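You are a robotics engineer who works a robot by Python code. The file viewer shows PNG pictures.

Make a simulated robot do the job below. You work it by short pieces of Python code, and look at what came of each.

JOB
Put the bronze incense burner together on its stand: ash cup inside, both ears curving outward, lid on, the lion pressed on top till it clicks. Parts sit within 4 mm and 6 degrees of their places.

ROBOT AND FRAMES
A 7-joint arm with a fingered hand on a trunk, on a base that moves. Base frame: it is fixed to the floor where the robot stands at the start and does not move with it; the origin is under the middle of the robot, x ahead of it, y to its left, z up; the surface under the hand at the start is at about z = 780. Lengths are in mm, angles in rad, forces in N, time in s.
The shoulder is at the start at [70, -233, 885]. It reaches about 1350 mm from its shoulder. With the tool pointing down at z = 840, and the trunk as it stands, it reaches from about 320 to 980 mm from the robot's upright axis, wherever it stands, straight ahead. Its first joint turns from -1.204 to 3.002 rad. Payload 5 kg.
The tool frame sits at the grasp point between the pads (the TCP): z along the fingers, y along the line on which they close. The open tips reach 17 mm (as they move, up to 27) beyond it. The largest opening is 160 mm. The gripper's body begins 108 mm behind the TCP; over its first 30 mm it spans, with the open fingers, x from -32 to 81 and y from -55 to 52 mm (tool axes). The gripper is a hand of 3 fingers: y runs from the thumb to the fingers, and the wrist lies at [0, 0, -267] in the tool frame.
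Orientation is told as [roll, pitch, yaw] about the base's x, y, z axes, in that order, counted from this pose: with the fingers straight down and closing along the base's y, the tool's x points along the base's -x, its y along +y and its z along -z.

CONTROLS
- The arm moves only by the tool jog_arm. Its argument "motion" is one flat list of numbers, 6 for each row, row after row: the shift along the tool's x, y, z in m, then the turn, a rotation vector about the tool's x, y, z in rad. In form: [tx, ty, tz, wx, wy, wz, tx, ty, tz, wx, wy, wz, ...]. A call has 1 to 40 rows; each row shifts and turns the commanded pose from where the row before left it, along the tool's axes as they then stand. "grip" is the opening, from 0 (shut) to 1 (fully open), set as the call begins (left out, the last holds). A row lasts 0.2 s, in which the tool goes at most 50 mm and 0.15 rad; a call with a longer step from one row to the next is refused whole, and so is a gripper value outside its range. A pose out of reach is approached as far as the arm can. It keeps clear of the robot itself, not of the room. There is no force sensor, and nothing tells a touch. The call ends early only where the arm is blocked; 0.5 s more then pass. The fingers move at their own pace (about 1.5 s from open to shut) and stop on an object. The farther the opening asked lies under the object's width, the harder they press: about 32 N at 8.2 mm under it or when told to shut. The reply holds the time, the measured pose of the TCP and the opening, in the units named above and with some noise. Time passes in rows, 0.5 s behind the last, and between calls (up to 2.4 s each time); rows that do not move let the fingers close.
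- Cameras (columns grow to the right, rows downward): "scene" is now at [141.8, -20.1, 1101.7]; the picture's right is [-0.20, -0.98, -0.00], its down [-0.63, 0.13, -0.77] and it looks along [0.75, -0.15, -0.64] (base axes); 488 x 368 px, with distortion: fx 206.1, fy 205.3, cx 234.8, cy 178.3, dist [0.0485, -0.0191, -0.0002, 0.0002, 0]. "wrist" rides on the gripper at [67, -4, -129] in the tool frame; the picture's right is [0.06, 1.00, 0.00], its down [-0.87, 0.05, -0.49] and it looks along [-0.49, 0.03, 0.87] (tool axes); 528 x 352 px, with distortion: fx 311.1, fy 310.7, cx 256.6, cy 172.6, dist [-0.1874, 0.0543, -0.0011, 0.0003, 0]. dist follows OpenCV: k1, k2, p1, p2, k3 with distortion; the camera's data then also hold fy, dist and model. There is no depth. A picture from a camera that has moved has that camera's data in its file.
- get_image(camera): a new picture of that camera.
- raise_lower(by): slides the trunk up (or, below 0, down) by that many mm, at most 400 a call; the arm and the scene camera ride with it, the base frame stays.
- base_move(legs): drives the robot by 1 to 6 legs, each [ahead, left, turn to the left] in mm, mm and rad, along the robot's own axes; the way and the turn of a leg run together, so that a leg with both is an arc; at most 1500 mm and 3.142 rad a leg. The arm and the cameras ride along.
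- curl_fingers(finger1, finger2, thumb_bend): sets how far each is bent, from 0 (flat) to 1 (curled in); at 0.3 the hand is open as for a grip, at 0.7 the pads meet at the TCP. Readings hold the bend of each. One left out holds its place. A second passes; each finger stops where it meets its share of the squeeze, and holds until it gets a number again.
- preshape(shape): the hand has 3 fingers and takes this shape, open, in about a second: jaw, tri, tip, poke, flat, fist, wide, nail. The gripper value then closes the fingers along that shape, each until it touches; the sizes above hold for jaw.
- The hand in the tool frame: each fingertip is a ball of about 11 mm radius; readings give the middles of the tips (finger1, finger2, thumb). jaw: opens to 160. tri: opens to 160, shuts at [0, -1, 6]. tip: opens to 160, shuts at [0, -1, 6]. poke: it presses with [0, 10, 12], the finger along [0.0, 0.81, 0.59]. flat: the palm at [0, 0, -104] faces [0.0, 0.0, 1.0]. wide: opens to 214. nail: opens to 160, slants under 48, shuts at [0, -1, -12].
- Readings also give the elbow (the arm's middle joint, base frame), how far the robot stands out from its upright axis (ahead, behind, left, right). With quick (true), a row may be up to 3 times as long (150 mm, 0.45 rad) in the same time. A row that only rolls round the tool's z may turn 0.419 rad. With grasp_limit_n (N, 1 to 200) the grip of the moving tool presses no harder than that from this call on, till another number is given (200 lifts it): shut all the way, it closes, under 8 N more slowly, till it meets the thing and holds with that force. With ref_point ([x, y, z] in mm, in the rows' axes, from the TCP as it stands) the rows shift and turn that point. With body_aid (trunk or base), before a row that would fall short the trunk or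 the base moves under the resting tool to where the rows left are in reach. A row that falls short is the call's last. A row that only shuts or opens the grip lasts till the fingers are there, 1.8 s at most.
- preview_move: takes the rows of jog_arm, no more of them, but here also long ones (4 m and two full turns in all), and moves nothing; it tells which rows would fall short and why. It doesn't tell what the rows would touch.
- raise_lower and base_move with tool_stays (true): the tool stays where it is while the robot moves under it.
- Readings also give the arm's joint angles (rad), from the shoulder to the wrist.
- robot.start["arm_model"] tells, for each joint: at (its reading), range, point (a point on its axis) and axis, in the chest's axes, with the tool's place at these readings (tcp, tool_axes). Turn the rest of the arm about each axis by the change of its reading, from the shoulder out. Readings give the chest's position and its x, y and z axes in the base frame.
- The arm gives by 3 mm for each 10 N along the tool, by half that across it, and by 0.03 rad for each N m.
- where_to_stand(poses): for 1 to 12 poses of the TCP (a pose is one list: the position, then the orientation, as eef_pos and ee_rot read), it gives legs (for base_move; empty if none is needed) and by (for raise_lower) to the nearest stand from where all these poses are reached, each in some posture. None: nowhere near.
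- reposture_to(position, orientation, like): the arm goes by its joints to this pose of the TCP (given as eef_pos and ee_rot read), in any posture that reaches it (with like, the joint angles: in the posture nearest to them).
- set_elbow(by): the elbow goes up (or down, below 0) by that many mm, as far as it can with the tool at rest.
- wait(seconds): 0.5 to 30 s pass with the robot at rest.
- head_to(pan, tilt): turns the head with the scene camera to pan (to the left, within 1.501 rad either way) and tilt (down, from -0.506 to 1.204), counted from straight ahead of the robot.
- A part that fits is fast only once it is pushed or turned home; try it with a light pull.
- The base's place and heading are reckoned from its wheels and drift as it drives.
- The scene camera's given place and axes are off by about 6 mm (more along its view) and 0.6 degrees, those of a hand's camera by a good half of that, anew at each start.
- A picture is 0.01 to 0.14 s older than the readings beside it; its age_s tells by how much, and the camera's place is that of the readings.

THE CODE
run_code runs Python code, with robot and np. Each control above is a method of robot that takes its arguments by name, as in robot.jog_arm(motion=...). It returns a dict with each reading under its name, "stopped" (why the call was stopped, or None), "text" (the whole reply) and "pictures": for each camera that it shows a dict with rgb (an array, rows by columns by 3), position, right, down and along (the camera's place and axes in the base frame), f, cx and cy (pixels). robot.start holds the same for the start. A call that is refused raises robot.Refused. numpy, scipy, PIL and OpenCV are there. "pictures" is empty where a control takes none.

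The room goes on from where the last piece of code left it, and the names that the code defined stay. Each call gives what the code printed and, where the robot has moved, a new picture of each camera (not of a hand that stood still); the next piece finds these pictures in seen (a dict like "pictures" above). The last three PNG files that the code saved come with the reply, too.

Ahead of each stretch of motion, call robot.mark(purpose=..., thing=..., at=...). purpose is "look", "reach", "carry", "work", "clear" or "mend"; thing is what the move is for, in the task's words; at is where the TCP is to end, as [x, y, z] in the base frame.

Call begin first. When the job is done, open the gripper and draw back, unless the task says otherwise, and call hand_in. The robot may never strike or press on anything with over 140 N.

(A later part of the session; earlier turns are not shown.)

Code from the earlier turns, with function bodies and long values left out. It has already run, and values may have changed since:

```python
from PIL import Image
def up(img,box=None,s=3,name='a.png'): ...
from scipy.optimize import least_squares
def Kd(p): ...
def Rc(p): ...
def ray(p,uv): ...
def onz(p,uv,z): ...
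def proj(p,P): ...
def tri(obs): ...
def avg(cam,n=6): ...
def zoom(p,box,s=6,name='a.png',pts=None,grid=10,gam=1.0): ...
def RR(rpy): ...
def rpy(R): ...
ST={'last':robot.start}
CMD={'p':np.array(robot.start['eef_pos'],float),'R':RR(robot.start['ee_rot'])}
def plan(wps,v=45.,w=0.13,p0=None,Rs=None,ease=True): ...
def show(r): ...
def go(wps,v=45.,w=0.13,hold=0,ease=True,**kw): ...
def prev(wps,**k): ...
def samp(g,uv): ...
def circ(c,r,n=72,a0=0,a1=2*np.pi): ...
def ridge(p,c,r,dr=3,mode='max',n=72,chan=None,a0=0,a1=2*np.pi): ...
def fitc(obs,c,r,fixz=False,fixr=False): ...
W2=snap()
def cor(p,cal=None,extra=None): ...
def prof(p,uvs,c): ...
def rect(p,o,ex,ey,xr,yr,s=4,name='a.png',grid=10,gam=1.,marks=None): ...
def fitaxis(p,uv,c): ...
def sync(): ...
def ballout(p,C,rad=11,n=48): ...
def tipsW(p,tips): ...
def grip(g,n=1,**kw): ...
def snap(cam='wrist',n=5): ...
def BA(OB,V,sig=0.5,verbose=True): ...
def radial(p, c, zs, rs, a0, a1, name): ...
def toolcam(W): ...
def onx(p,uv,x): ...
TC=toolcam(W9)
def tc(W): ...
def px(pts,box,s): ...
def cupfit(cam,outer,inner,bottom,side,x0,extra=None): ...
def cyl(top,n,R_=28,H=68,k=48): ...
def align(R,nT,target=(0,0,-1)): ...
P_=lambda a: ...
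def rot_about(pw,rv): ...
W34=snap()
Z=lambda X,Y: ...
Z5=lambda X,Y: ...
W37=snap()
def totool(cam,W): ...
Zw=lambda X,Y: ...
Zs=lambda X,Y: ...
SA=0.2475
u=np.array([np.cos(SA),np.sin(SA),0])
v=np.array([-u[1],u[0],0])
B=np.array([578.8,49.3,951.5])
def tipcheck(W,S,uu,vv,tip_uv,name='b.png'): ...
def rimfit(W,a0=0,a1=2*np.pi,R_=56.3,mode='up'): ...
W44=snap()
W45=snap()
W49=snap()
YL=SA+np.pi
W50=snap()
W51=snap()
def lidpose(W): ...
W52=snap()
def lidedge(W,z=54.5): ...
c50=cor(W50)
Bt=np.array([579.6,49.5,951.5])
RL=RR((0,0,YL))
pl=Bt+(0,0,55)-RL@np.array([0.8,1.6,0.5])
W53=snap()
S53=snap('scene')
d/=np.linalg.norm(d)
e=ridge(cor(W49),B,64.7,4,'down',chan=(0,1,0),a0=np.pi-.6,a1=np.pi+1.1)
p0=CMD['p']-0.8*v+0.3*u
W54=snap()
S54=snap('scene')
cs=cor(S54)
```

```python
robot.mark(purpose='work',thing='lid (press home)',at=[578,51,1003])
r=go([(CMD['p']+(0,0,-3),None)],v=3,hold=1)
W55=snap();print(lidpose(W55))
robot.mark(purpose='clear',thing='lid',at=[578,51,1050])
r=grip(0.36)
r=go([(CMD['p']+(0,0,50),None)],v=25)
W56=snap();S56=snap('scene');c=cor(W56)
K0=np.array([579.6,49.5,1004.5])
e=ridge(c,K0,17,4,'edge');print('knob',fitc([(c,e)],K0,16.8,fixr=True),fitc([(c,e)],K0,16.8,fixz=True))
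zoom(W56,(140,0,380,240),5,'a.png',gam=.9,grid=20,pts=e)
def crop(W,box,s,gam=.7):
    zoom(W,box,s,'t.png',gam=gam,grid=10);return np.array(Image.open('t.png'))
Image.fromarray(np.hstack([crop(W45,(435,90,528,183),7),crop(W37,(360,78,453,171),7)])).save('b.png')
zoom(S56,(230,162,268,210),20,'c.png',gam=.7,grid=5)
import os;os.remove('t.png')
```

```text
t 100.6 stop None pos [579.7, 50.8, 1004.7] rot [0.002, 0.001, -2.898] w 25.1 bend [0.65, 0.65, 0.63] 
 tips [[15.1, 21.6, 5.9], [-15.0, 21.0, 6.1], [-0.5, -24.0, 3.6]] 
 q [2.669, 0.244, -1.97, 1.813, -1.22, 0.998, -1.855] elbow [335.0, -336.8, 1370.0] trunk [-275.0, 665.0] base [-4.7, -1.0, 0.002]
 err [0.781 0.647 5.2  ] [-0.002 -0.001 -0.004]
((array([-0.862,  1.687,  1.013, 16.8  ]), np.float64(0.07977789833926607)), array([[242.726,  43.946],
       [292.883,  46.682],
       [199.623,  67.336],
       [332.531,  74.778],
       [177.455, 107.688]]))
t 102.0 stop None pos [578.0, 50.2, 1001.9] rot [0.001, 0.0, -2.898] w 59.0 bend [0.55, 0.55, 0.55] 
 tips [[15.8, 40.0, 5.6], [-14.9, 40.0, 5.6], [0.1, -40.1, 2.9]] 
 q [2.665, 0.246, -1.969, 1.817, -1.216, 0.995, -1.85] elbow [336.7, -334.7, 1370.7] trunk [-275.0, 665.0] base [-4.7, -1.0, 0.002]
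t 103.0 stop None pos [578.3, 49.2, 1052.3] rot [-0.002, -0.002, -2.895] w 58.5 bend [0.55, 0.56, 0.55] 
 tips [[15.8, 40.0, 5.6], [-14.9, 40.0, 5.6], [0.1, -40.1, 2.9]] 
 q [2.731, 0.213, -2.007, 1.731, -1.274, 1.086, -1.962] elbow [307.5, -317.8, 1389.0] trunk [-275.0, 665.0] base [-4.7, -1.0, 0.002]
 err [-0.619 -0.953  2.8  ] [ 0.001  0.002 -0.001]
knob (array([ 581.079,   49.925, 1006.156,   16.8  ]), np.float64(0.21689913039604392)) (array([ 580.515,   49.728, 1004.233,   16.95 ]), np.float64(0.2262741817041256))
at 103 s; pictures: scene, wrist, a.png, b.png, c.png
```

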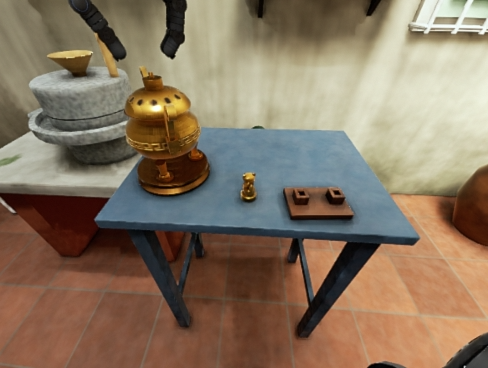

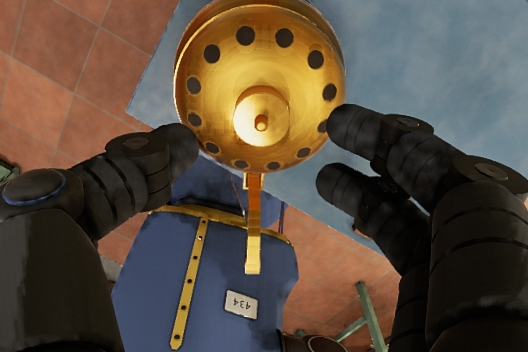

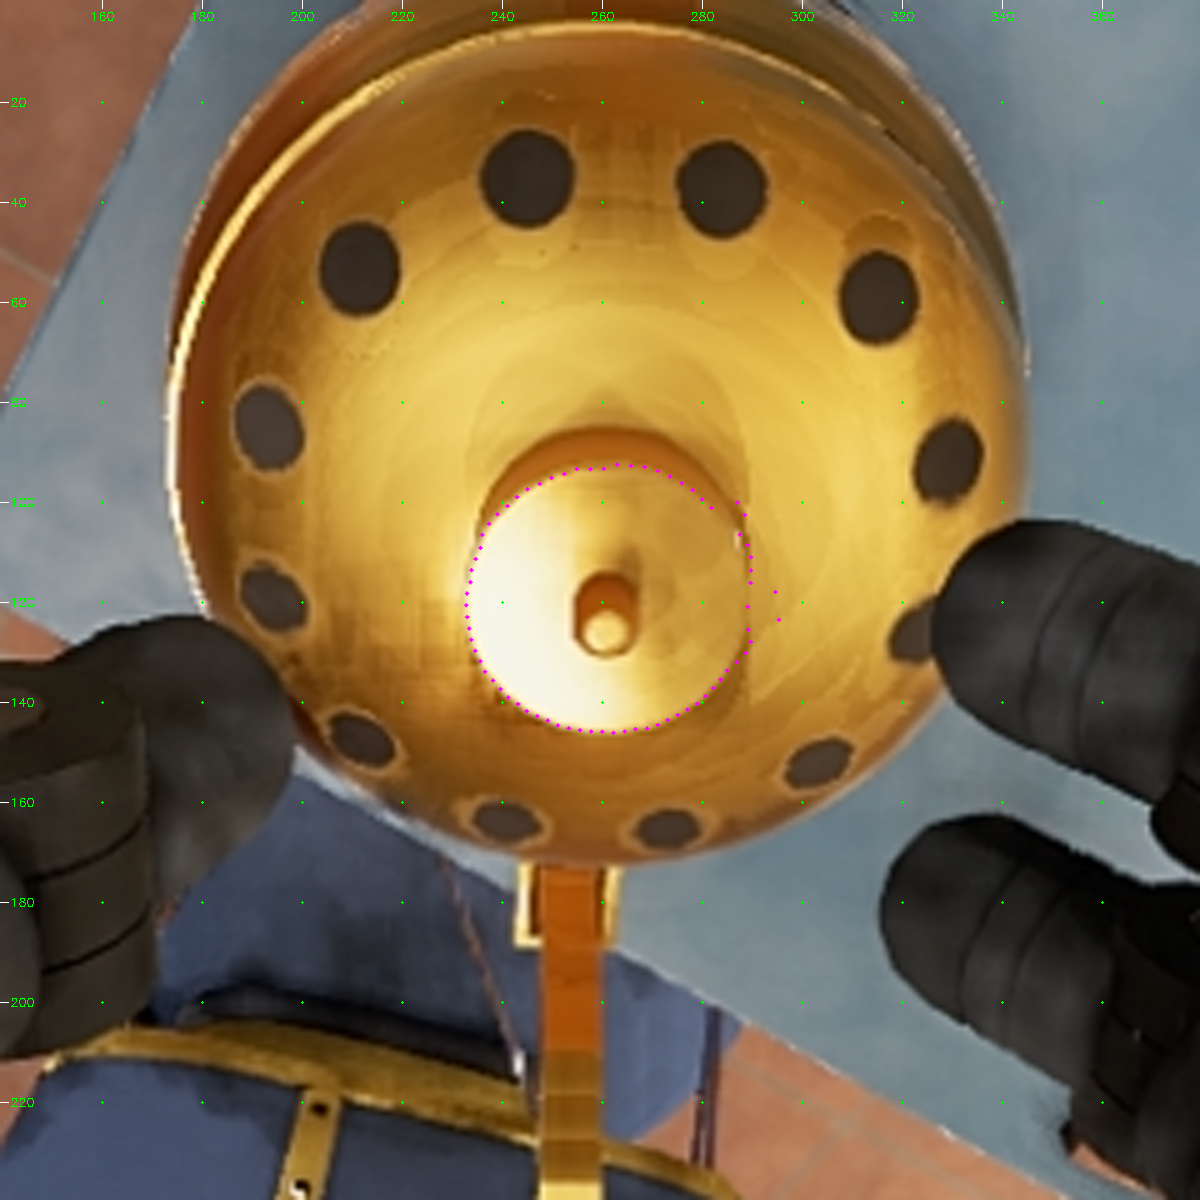

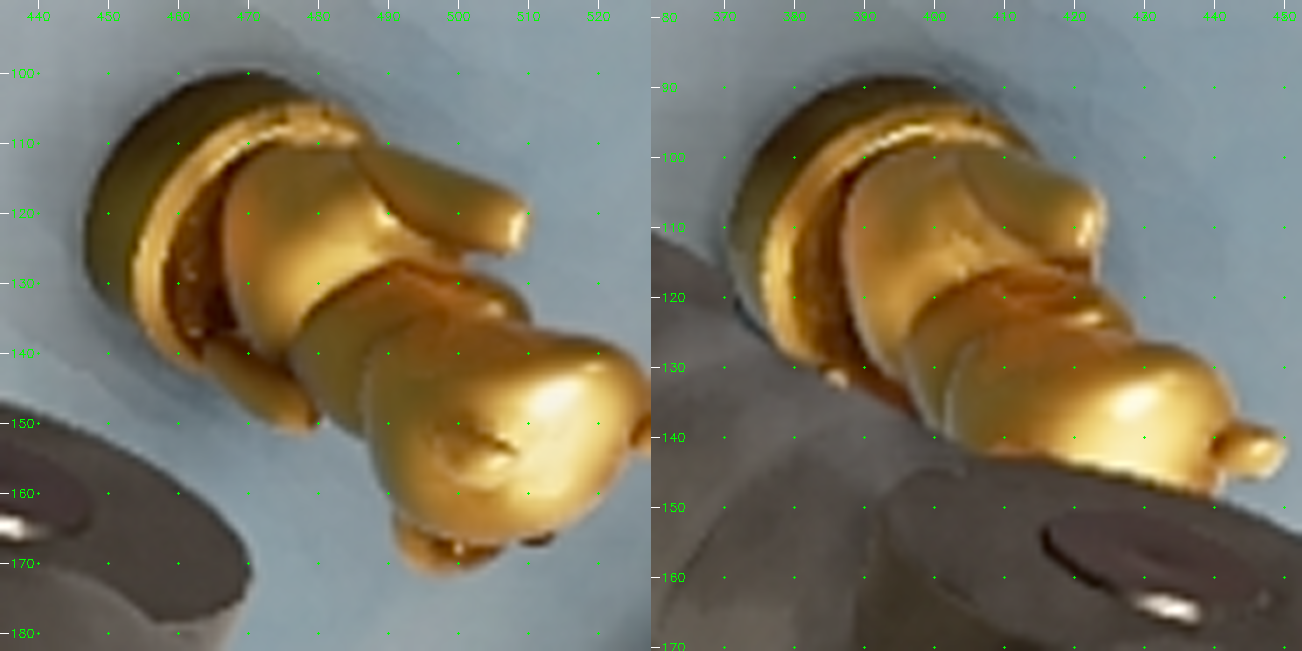

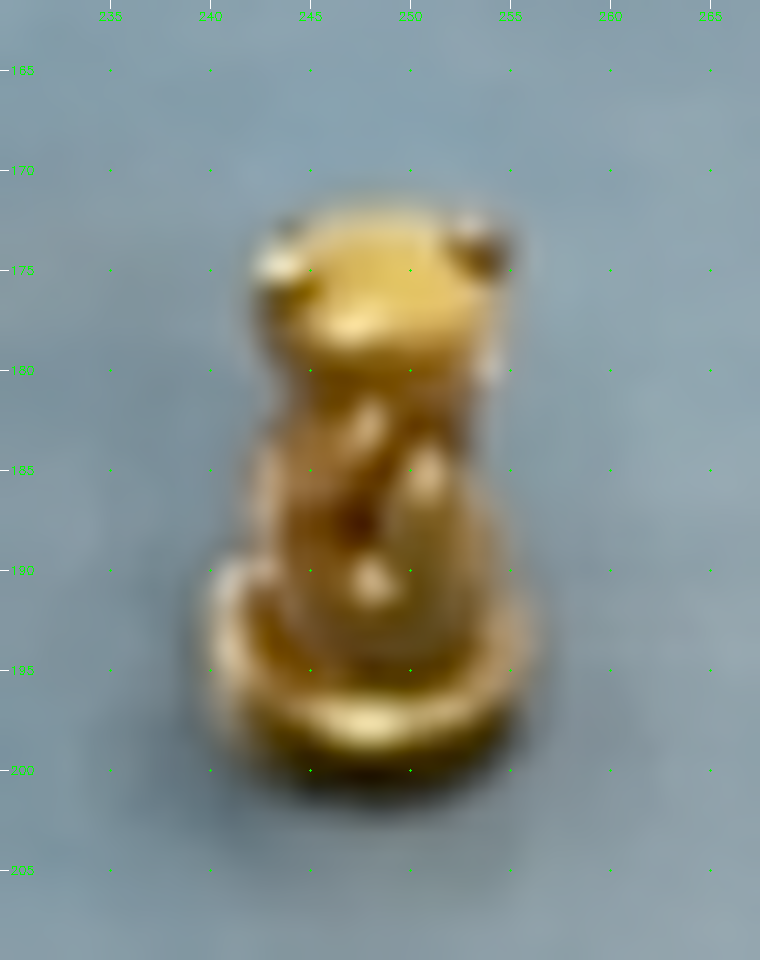

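```python
c2,c34,c45,c37,c44,cs=[cor(x) for x in (W2,W34,W45,W37,W44,S56)]
def sph(obs,x0):
    def f(x): return np.concatenate([np.linalg.norm(np.cross(ray(p,uv),x[:3]-p['position']),axis=1)-x[3] for p,uv in obs])
    s=least_squares(f,x0);return s.x,s.fun.std()
A=lambda pts:px(pts,(435,90),7);Bq=lambda pts:px([(x-651,y) for x,y in pts],(360,78),7);C=lambda pts:px(pts,(200,50),8);D=lambda pts:px(pts,(380,0),8);E=lambda pts:px(pts,(230,162),20)
print('base bottom',fitc([(c45,A([(85,240),(100,175),(140,115),(200,77),(250,70)])),(c37,Bq([(730,235),(750,160),(800,105),(880,75)])),(c34,C([(415,479),(350,497),(480,497)])),(c2,D([(545,300),(570,220),(640,162)]))],(453,-111,778),16.5,fixz=True))
print('base top',fitc([(c45,A([(133,270),(150,205),(200,140),(290,103)])),(c37,Bq([(762,270),(780,195),(830,135),(920,104)])),(c34,C([(415,503),(284,630),(550,625)])),(c2,D([(588,295),(620,220),(700,168)]))],(453,-111,790),16.5))
print('head',sph([(c45,A([(600,337),(640,375),(600,505),(520,542),(400,500),(365,410)])),(c34,C([(303,800),(350,728),(420,712),(500,735),(528,800),(490,880),(350,885)])),(c2,D([(780,360),(830,275),(950,258),(1003,320),(960,415),(820,420)]))],[455,-110,835,12]))
print('earL',tri([(c34,C([(498,797)])[0]),(c2,D([(1015,360)])[0]),(c37,Bq([(1258,455)])[0])]))
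print('earR',tri([(c34,C([(312,825)])[0]),(c2,D([(878,310)])[0]),(c45,A([(475,455)])[0])]))
print('tail',tri([(c45,A([(510,220)])[0]),(c2,D([(928,185)])[0]),(c37,Bq([(1080,215)])[0])]))
print('snout',tri([(c45,A([(445,540)])[0]),(c2,D([(822,440)])[0]),(c34,C([(428,880)])[0])]))
print('chest',sph([(c45,A([(292,340),(330,285),(420,258),(500,285),(528,320),(320,400)])),(c37,Bq([(908,340),(940,285),(1030,257),(1110,290)])),(c2,D([(718,330),(750,265),(740,390)]))],[455,-110,817,11]))
print('haunch',sph([(c45,A([(222,230),(250,160),(320,143),(240,330),(280,375)])),(c37,Bq([(846,240),(870,170),(950,140),(870,340)])),(c2,D([(670,270),(710,205),(790,180)]))],[450,-110,802,12]))
```

```text
base bottom (array([ 453.073, -110.746,  778.443,   15.707]), np.float64(0.2745003129804733))
base top (array([ 453.089, -111.62 ,  792.283,   16.86 ]), np.float64(0.3158450124605281))
head (array([ 456.771, -111.905,  835.543,   11.918]), np.float64(0.8231698692614667))
earL (array([ 453.094, -101.76 ,  845.437]), [0.6, 0.6, 0.9])
earR (array([ 454.278, -122.819,  844.191]), [0.4, 0.5, 0.6])
tail (array([ 436.862, -111.028,  827.401]), [0.5, 0.4, 0.5])
snout (array([ 469.585, -112.329,  832.26 ]), [0.9, 0.3, 0.7])
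chest (array([ 455.92 , -110.401,  818.045,   11.197]), np.float64(0.5646464121415924))
haunch (array([ 451.322, -107.781,  802.36 ,   14.084]), np.float64(0.7905250788907507))
at 103 s; pictures: none, as the robot has not moved
```

```python
gn=np.array([454.8,-109.3,818.5]);Rl=RR((0,0,np.pi))
prev([((520,-65,1030),Rl),(gn+(5,0,110),None),(gn,None),(gn+(20,10,200),None),((579,50,1075),None),((579,50,1030),None)])
robot.mark(purpose='reach',thing='lion',at=[float(x) for x in gn])
r=go([((525,-60,1030),(0,0,np.pi+.1)),(gn+(8,2,115),Rl),(gn+(0,0,50),None)],v=40,grip=0.33,grasp_limit_n=200,hold=1)
W57=snap();c=cor(W57)
L=np.array([453.1,-111.2,792.])
a=rect(c,L,(0,-1,0),(-1,0,0),(-30,30),(-30,50),10,None,grid=5,gam=.8)
b=rect(c,(453.1,-111.2,778),(0,-1,0),(-1,0,0),(-30,30),(-30,50),10,None,grid=5,gam=.8)
Image.fromarray(np.hstack([a,b])).save('a.png')
_,p_,R_=totool(c,W57);print(p_)
```

```text
every row is in reach
fingertips at the last pose, as now bent (base frame): [[593.0, 10.0, 1025.0], [563.0, 10.0, 1025.0], [578.0, 90.0, 1027.0]]
t 105.4 stop None pos [454.4, -108.3, 870.5] rot [-0.002, 0.002, -3.143] w 51.4 bend [0.57, 0.57, 0.57] 
 tips [[14.5, 37.6, 6.7], [-14.2, 36.0, 7.1], [-0.4, -38.4, 5.1]] 
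 q [2.639, 0.614, -1.913, 2.363, -1.141, 0.81, -1.365] elbow [310.8, -529.0, 1297.9] trunk [-275.0, 665.0] base [-4.7, -1.0, 0.002]
 err [-0.4  1.   2. ] [ 0.002 -0.002 -0.001]
[ 457.497 -108.329  869.489]
at 105 s; pictures: scene, wrist, a.png
```

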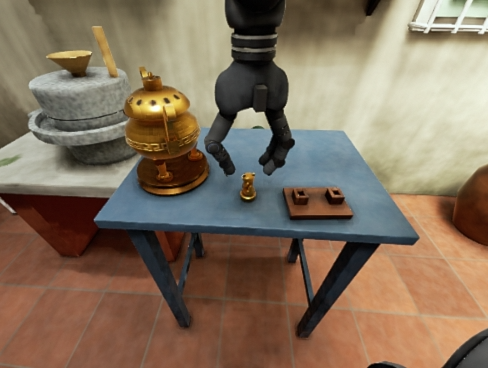

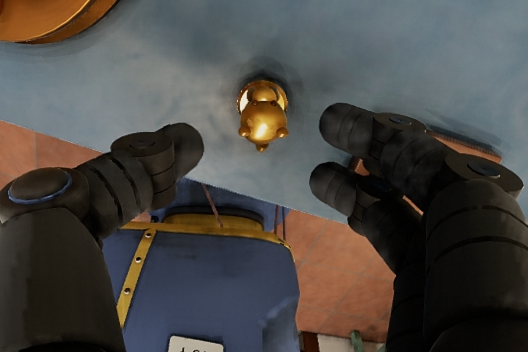

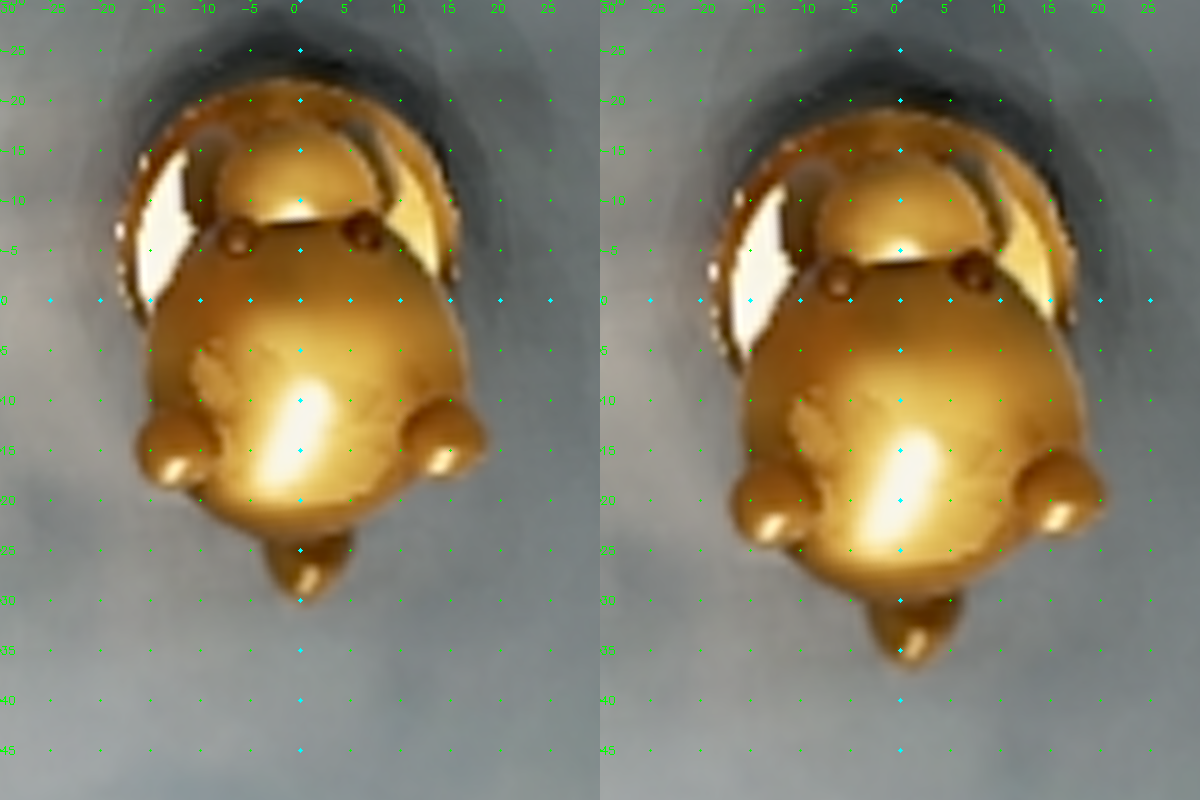

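```python
W=snap('wrist'); S=snap('scene')
print(CMD, ST['last']['text'][:1500])
from PIL import Image
Image.fromarray(np.clip(W['rgb'],0,255).astype(np.uint8)).resize((1056,704),Image.LANCZOS).save('w.png')
Image.fromarray(np.clip(S['rgb'],0,255).astype(np.uint8)).resize((976,736),Image.LANCZOS).save('s.png')
```

```text
{'p': array([ 454.8, -109.3,  868.5]), 'R': array([[ 1., -0.,  0.],
       [-0., -1.,  0.],
       [ 0.,  0., -1.]])} clock: 105.4
eef_pos: [454.4, -108.3, 870.5]
ee_rot: [-0.002, 0.002, -3.143]
gripper_width: 51.4
shape: jaw
bend: [0.57, 0.57, 0.57]
fingertips: [[14.5, 37.6, 6.7], [-14.2, 36.0, 7.1], [-0.4, -38.4, 5.1]]
joint angles: [2.639, 0.614, -1.913, 2.363, -1.141, 0.81, -1.365]
elbow: [310.8, -529.0, 1297.9]
joints allow a turn about the tool's z of: [4.363, -1.571]
trunk travel left (down, up): [-275.0, 665.0]
robot x, y, heading: [-4.7, -1.0, 0.002]
stands out: [544.0, 280.0, 280.0, 623.0]
chest position: [1.9, -3.4, 884.3]
chest axes: [[1.0, -0.0001, -0.0028], [0.0001, 1.0, 0.0035], [0.0028, -0.0035, 1.0]]
head pan, tilt: [-0.199, 0.696]
at 105 s; pictures: w.png, s.png
```

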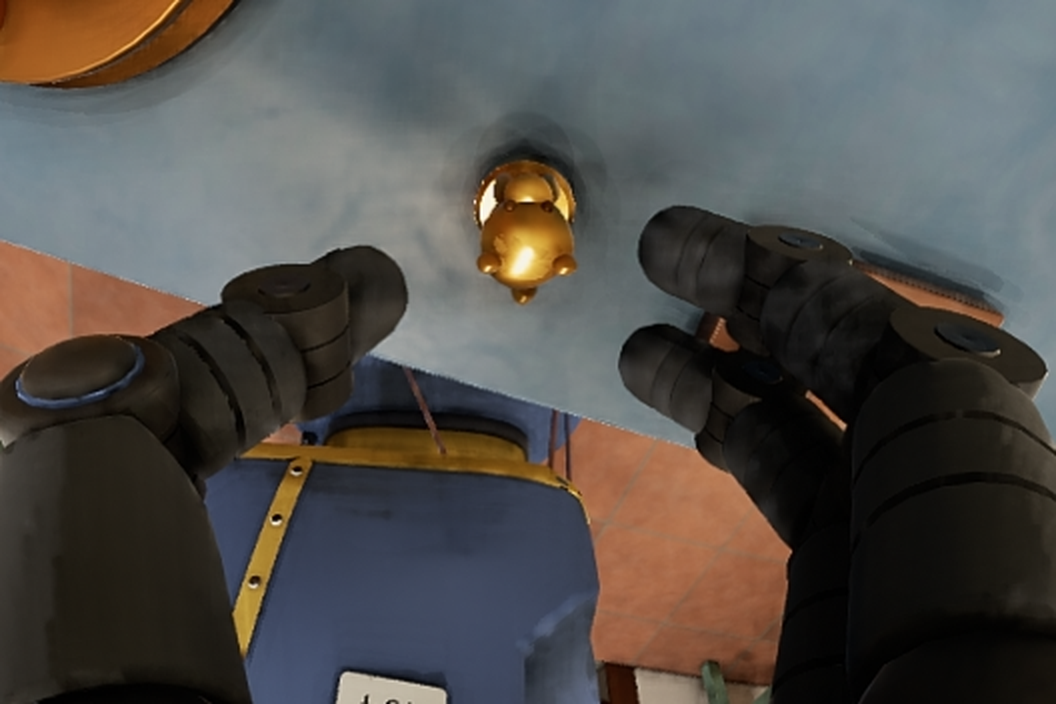

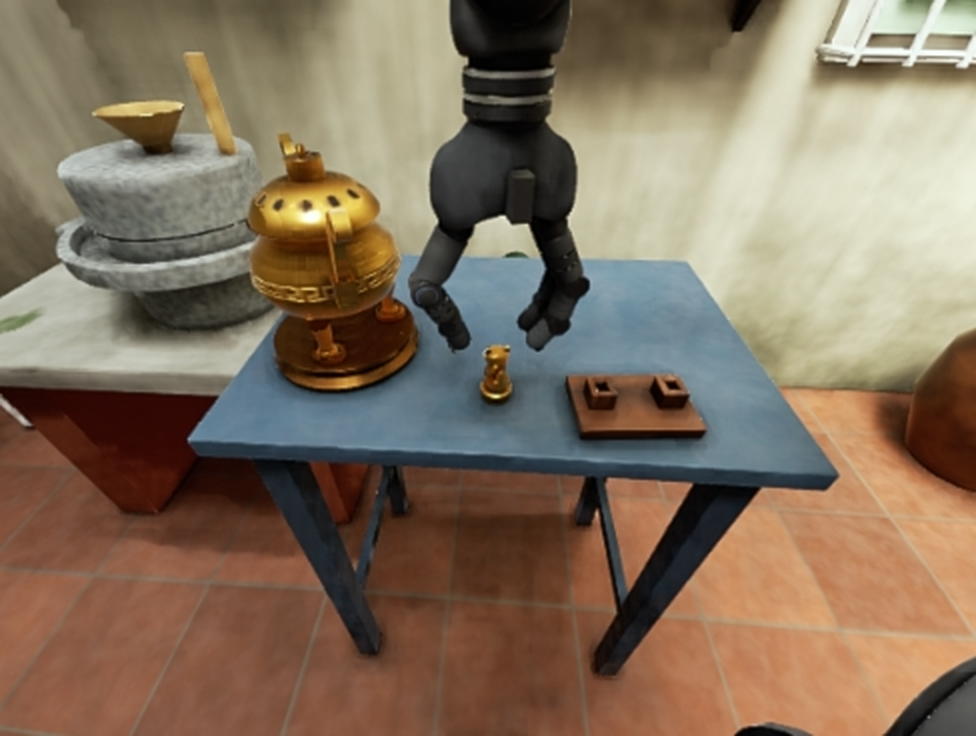

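```python
tgt=CMD['p']+np.array([0.8,0.3,-52.0])
robot.mark(purpose='reach',thing='lion',at=[float(x) for x in tgt])
go([(tgt,None)],v=22)
W58=snap('wrist'); S58=snap('scene')
zoom(W58,(170,60,370,260),5,'w.png',grid=20,gam=.7)
zoom(S58,(205,150,295,215),10,'s.png',grid=10,gam=.7)
```

```text
t 106.5 stop None pos [456.4, -108.8, 818.9] rot [0.0, 0.0, 3.143] w 51.4 bend [0.57, 0.57, 0.57] 
 tips [[14.5, 37.6, 6.7], [-14.2, 36.0, 7.1], [-0.4, -38.4, 5.1]] 
 q [2.567, 0.607, -1.932, 2.416, -1.105, 0.705, -1.314] elbow [342.3, -522.7, 1280.4] trunk [-275.0, 665.0] base [-4.7, -1.0, 0.002]
 err [0.8 0.2 2.4] [0.    0.    0.001]
at 107 s; pictures: scene, wrist, w.png, s.png
```

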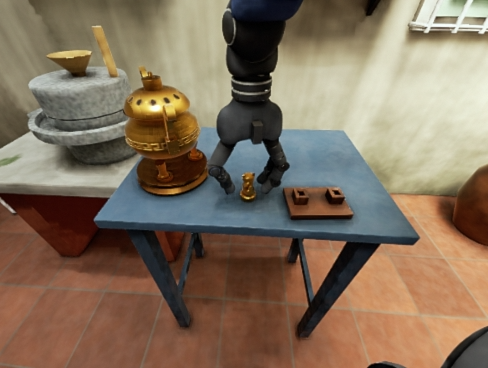

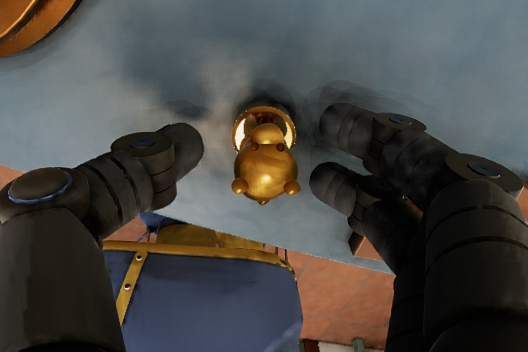

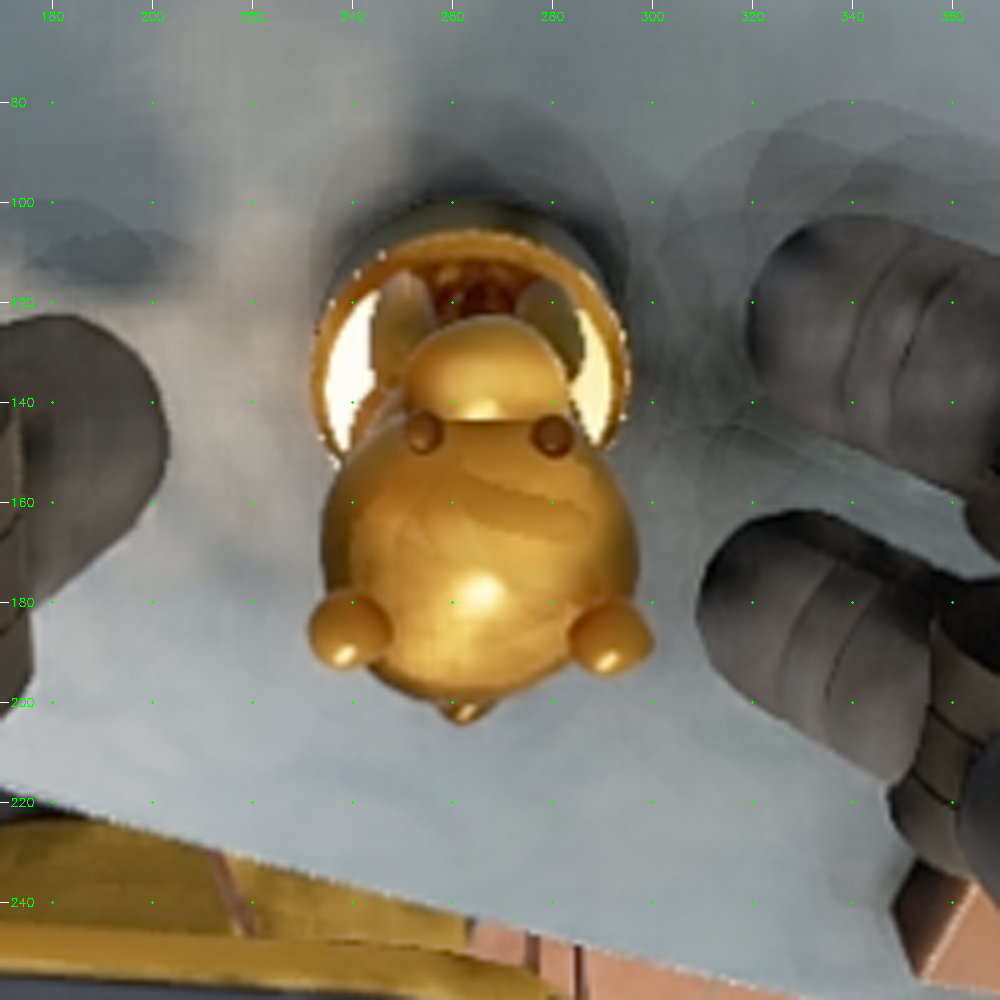

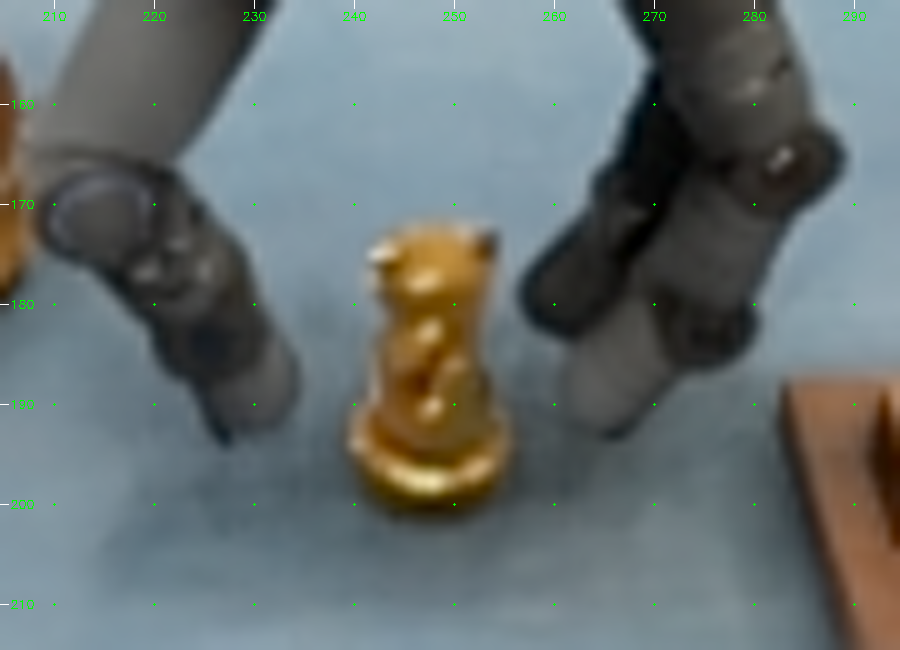

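```python
T58=tc(W58)
print({k:T58[k] for k in ('position','right','down','along')})
# outer silhouette of top rim of base in the tool frame
for z in (25,27,29):
    uv=ridge(T58,(0,2,z),16.8,dr=4,mode='down',chan=(1,0,-1),n=40,a0=-2.0,a1=2.0)
    print(z,len(uv),fitc([(T58,uv)],(0,2,z),16.8,fixz=True))
zoom(W58,(215,80,315,210),8,'w.png',pts=uv,grid=20,gam=.7)
```

```text
{'position': array([  62.304,   -5.902, -126.2  ]), 'right': array([ 0.064,  0.998, -0.001]), 'down': array([-0.869,  0.055, -0.492]), 'along': array([-0.491,  0.033,  0.871])}
25 40 (array([-0.867,  1.926, 25.844, 16.753]), np.float64(0.03214404792374559))
27 40 (array([-1.7  ,  2.038, 26.752, 16.97 ]), np.float64(0.04686426015273781))
29 40 (array([-2.635,  2.127, 30.048, 17.263]), np.float64(0.04516198362120605))
at 107 s; pictures: w.png
```

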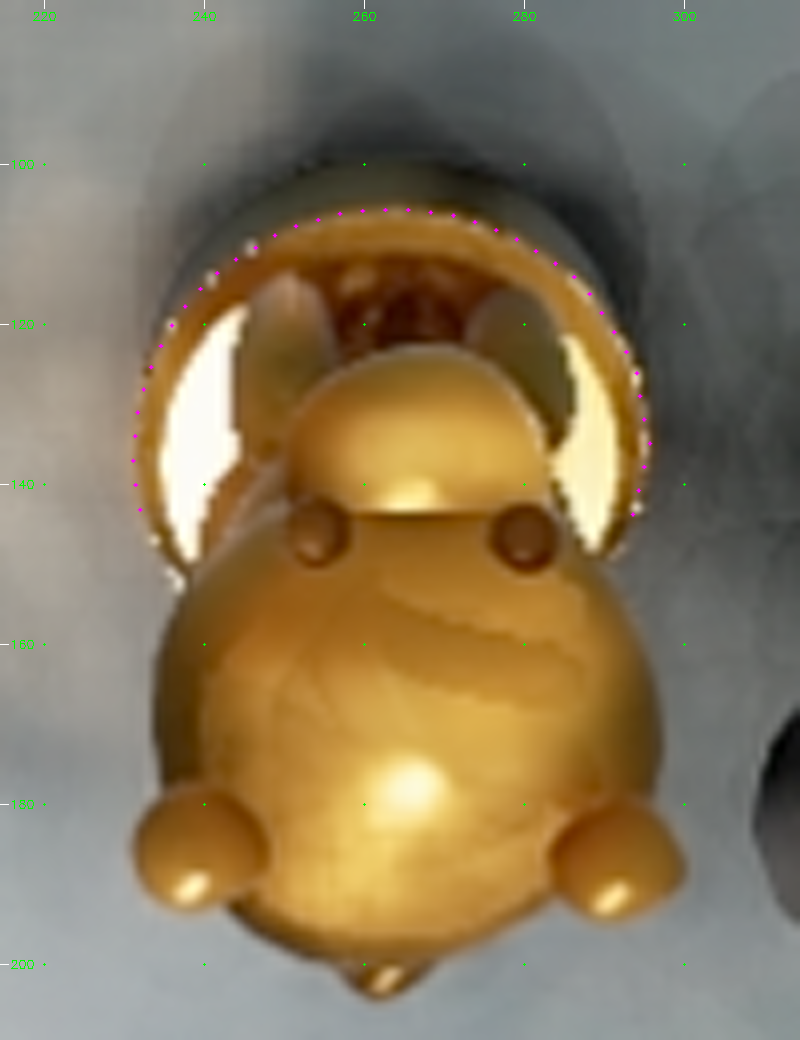

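```python
robot.mark(purpose='reach',thing='lion',at=[float(x) for x in CMD['p']])
grip(0.0,grasp_limit_n=15)
W59=snap('wrist'); S59=snap('scene')
zoom(W59,(190,70,340,230),6,'w.png',grid=20,gam=.7,pts=uv)
zoom(S59,(205,150,295,215),10,'s.png',grid=10,gam=.7)
```

```text
t 108.6 stop None pos [456.4, -108.6, 819.2] rot [0.001, 0.0, -3.142] w 21.0 bend [0.65, 0.65, 0.65] 
 tips [[14.9, 20.7, 6.0], [-14.8, 20.9, 5.3], [0.2, -21.6, 4.3]] 
 q [2.567, 0.607, -1.932, 2.417, -1.105, 0.703, -1.314] elbow [343.5, -524.8, 1284.7] trunk [-275.0, 665.0] base [-4.7, -1.0, 0.002]
at 109 s; pictures: scene, wrist, w.png, s.png
```

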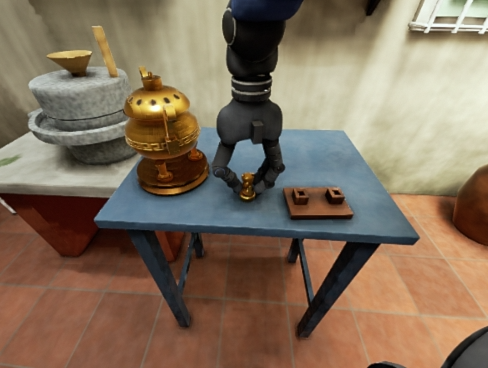

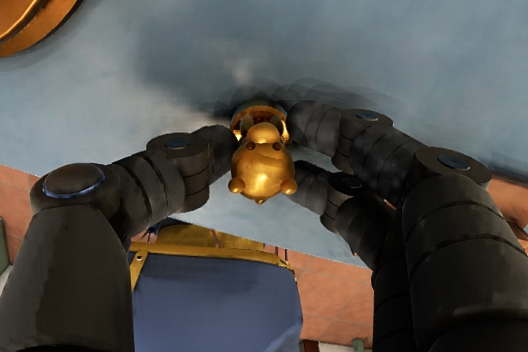

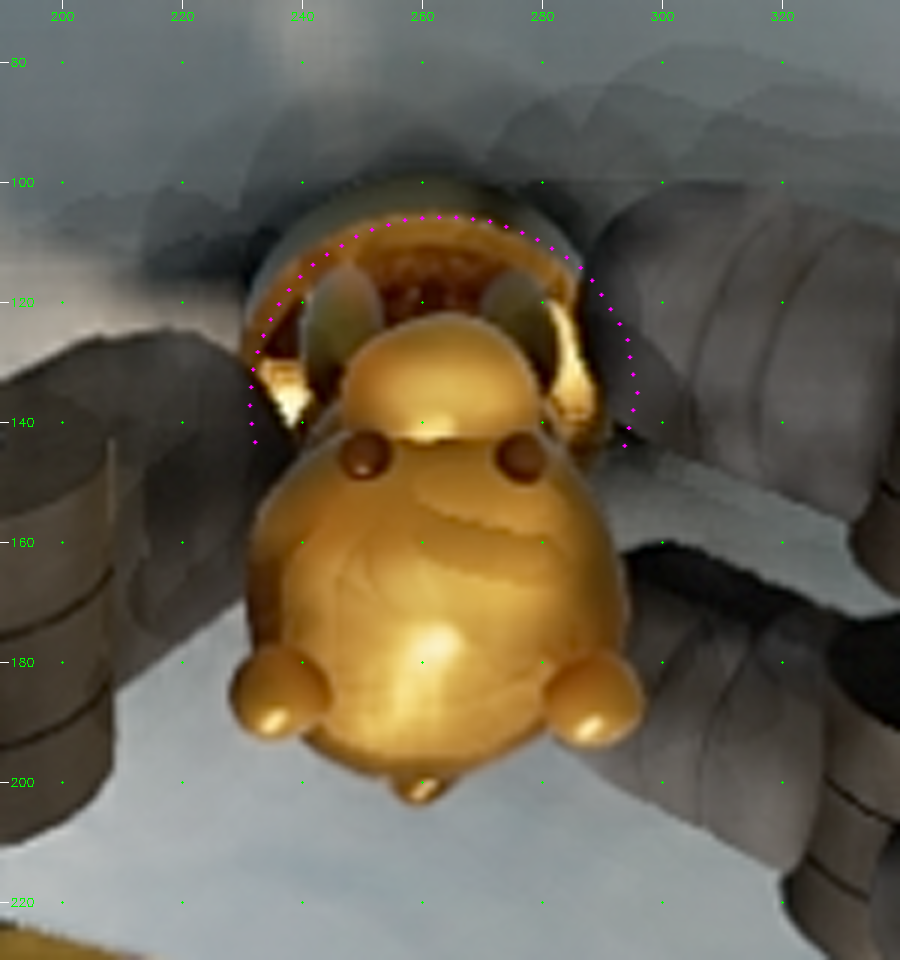

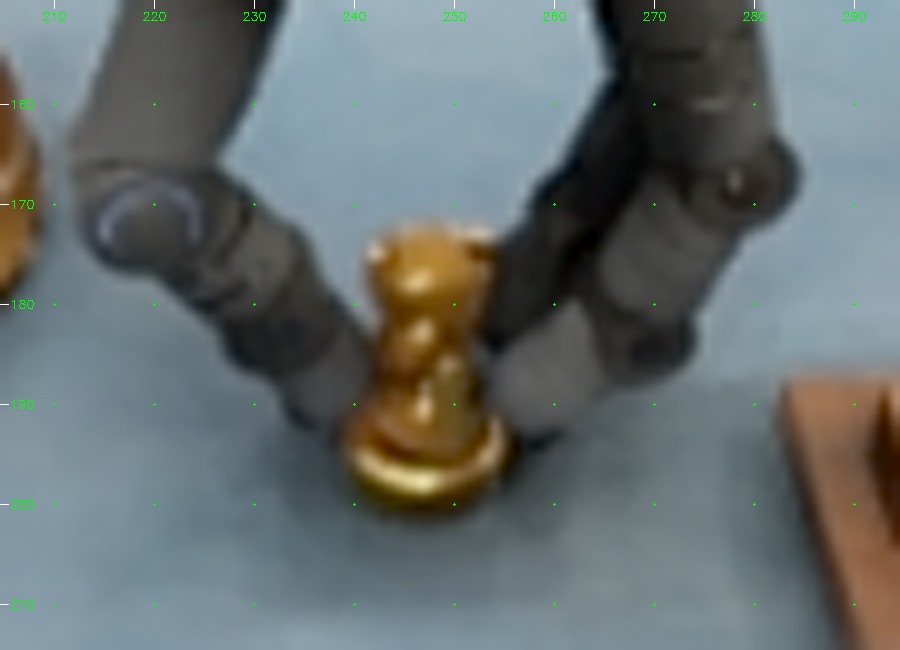

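```python
p0=CMD['p'].copy()
wps=[(p0+[0,0,40],None),(p0+[6,6,130],None),((482,-84,1025),None),((520,-22,1072),None),((560,40,1074),None)]
robot.mark(purpose='carry',thing='lion',at=[560,40,1074])
go(wps,v=36,grip=0.0,grasp_limit_n=28)
W60=snap('wrist'); S60=snap('scene')
zoom(W60,(190,40,340,230),5,'w.png',grid=20,gam=.7,pts=uv)
zoom(S60,(110,20,200,110),10,'s.png',grid=10,gam=.7)
```

```text
t 111.5 stop None pos [558.1, 39.6, 1076.6] rot [0.001, 0.0, -3.142] w 20.1 bend [0.65, 0.65, 0.65] 
 tips [[14.9, 19.3, 6.0], [-14.8, 19.9, 5.6], [-0.1, -19.6, 4.6]] 
 q [2.794, 0.218, -2.033, 1.738, -1.274, 1.141, -1.738] elbow [276.4, -321.9, 1405.4] trunk [-275.0, 665.0] base [-4.7, -1.0, 0.002]
 err [-1.9 -0.4  2.6] [-0.001  0.    -0.   ]
at 111 s; pictures: scene, wrist, w.png, s.png
```

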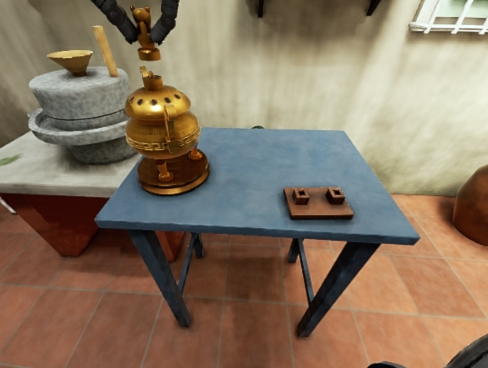

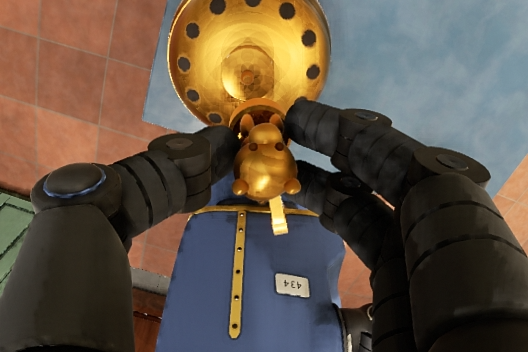

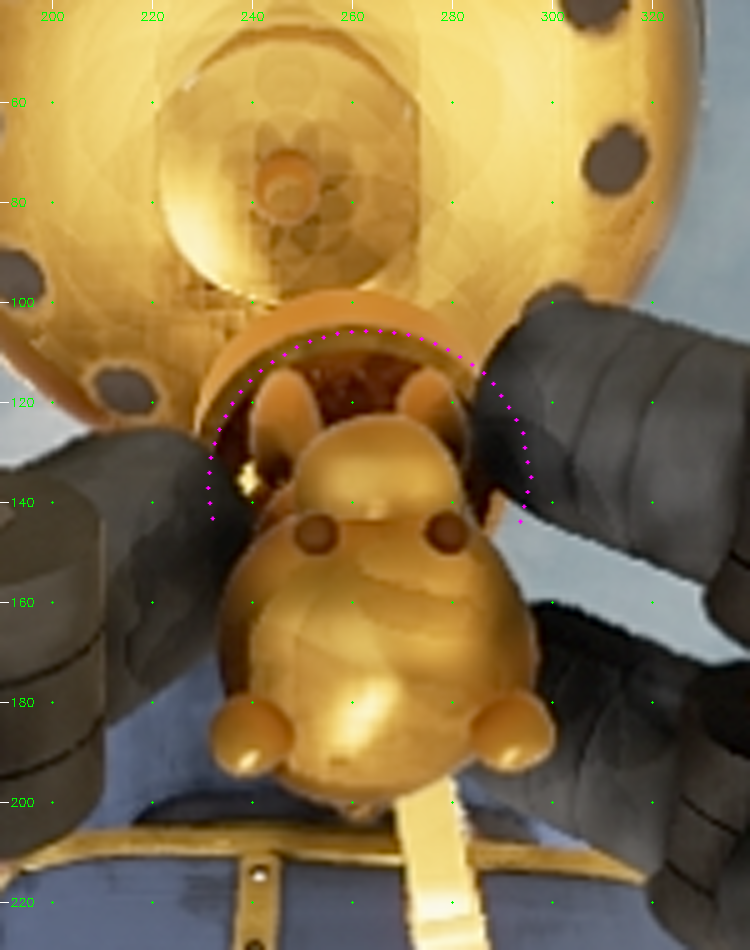

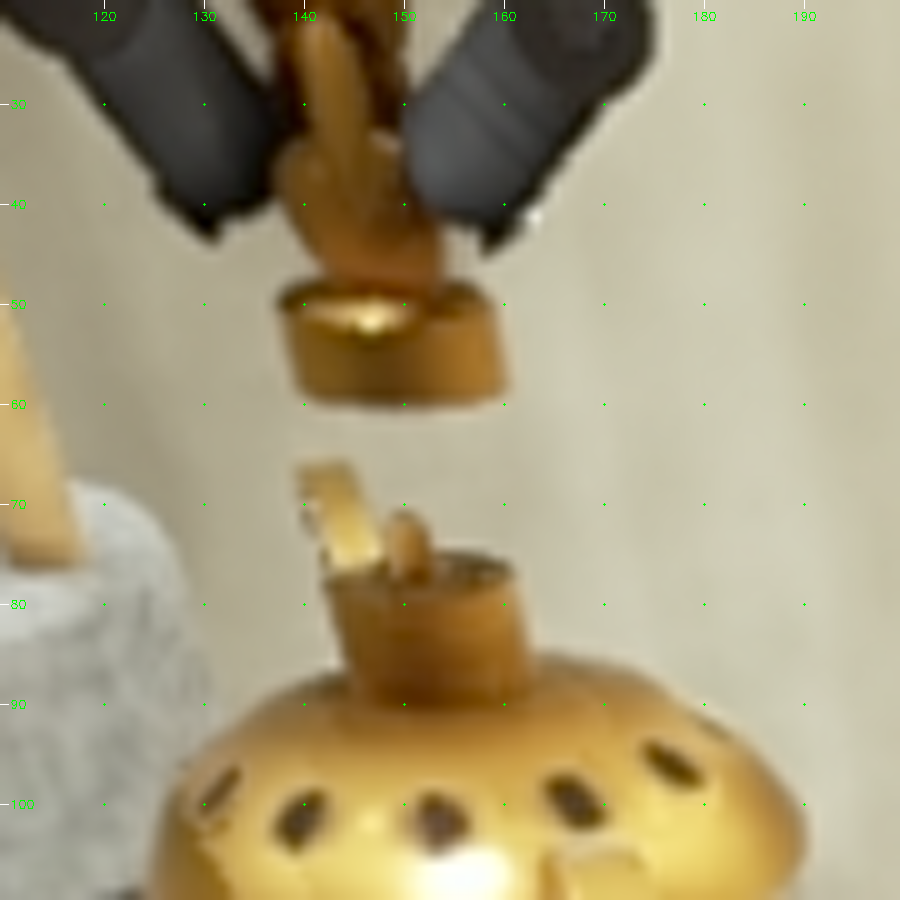

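```python
T59=tc(W59);T60=tc(W60)
def cen(img,u,v,r=5,dark=True):
    g=img.astype(float).mean(2); 
    yy,xx=np.mgrid[0:g.shape[0],0:g.shape[1]]
    for it in range(4):
        m=(xx-u)**2+(yy-v)**2<r*r
        w=np.clip(np.percentile(g[m],65)-g,0,None)*m
        u,v=(w*xx).sum()/w.sum(),(w*yy).sum()/w.sum()
    return np.array([u,v])
eyes={'58':[(254,146),(280,147)],'59':[(250.5,145.5),(276.5,146)],'60':[(252.7,146.3),(279,146.3)]}
for k,Wk in (('58',W58),('59',W59),('60',W60)):
    e=np.array([cen(Wk['rgb'],*q) for q in eyes[k]]); print(k,e,onz(tc(Wk),e,-21).mean(0))
# base: bottom front edge and top front edge
res={}
for k,T,c,mode,ch in (('58',T58,(-2,2,41),'up',(1,1,1)),('59',T59,(-2,0.6,41),'up',(0,0,1)),('60',T60,(-1.5,0,41),'up',(0,1,0))):
    b=ridge(T,c,16.8,dr=2.2,mode=mode,chan=ch,n=24,a0=-.9,a1=.8)
    t=ridge(T,(c[0],c[1],29),16.8,dr=1.8,mode='down' if k!='60' else 'up',chan=(1,0,-1),n=30,a0=-1.1,a1=.9)
    print(k,'bottom',len(b),fitc([(T,b)],c,16.9,fixz=True,fixr=True)[0][:2],'top',len(t),fitc([(T,t)],(c[0],c[1],29),17.1,fixz=True,fixr=True)[0][:2])
    res[k]=(b,t)
zoom(W60,(210,35,310,150),9,'w.png',grid=10,gam=1.3,pts=np.r_[res['60'][0],res['60'][1]])
zoom(W58,(210,85,310,150),9,'w2.png',grid=10,gam=.7,pts=np.r_[res['58'][0],res['58'][1]])
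zoom(W60,(210,35,310,150),9,'w3.png',grid=0,gam=1.6)
C60=cor(W60); print(totool(C60,W60)[1])
```

```text
58 [[255.257 144.907]
 [280.119 146.772]] [ 14.685   1.447 -21.   ]
59 [[251.047 144.938]
 [275.467 145.921]] [ 14.745  -0.211 -21.   ]
60 [[253.289 146.987]
 [278.457 146.405]] [ 14.293   0.792 -21.   ]
58 bottom 24 [-0.512  1.82 ] top 30 [-2.445  2.129]
59 bottom 24 [-1.035 -0.595] top 30 [-2.261  0.499]
60 bottom 24 [-1.307 -1.145] top 30 [-1.877  0.26 ]
[ 560.792   39.545 1075.849]
at 111 s; pictures: w.png, w2.png, w3.png
```

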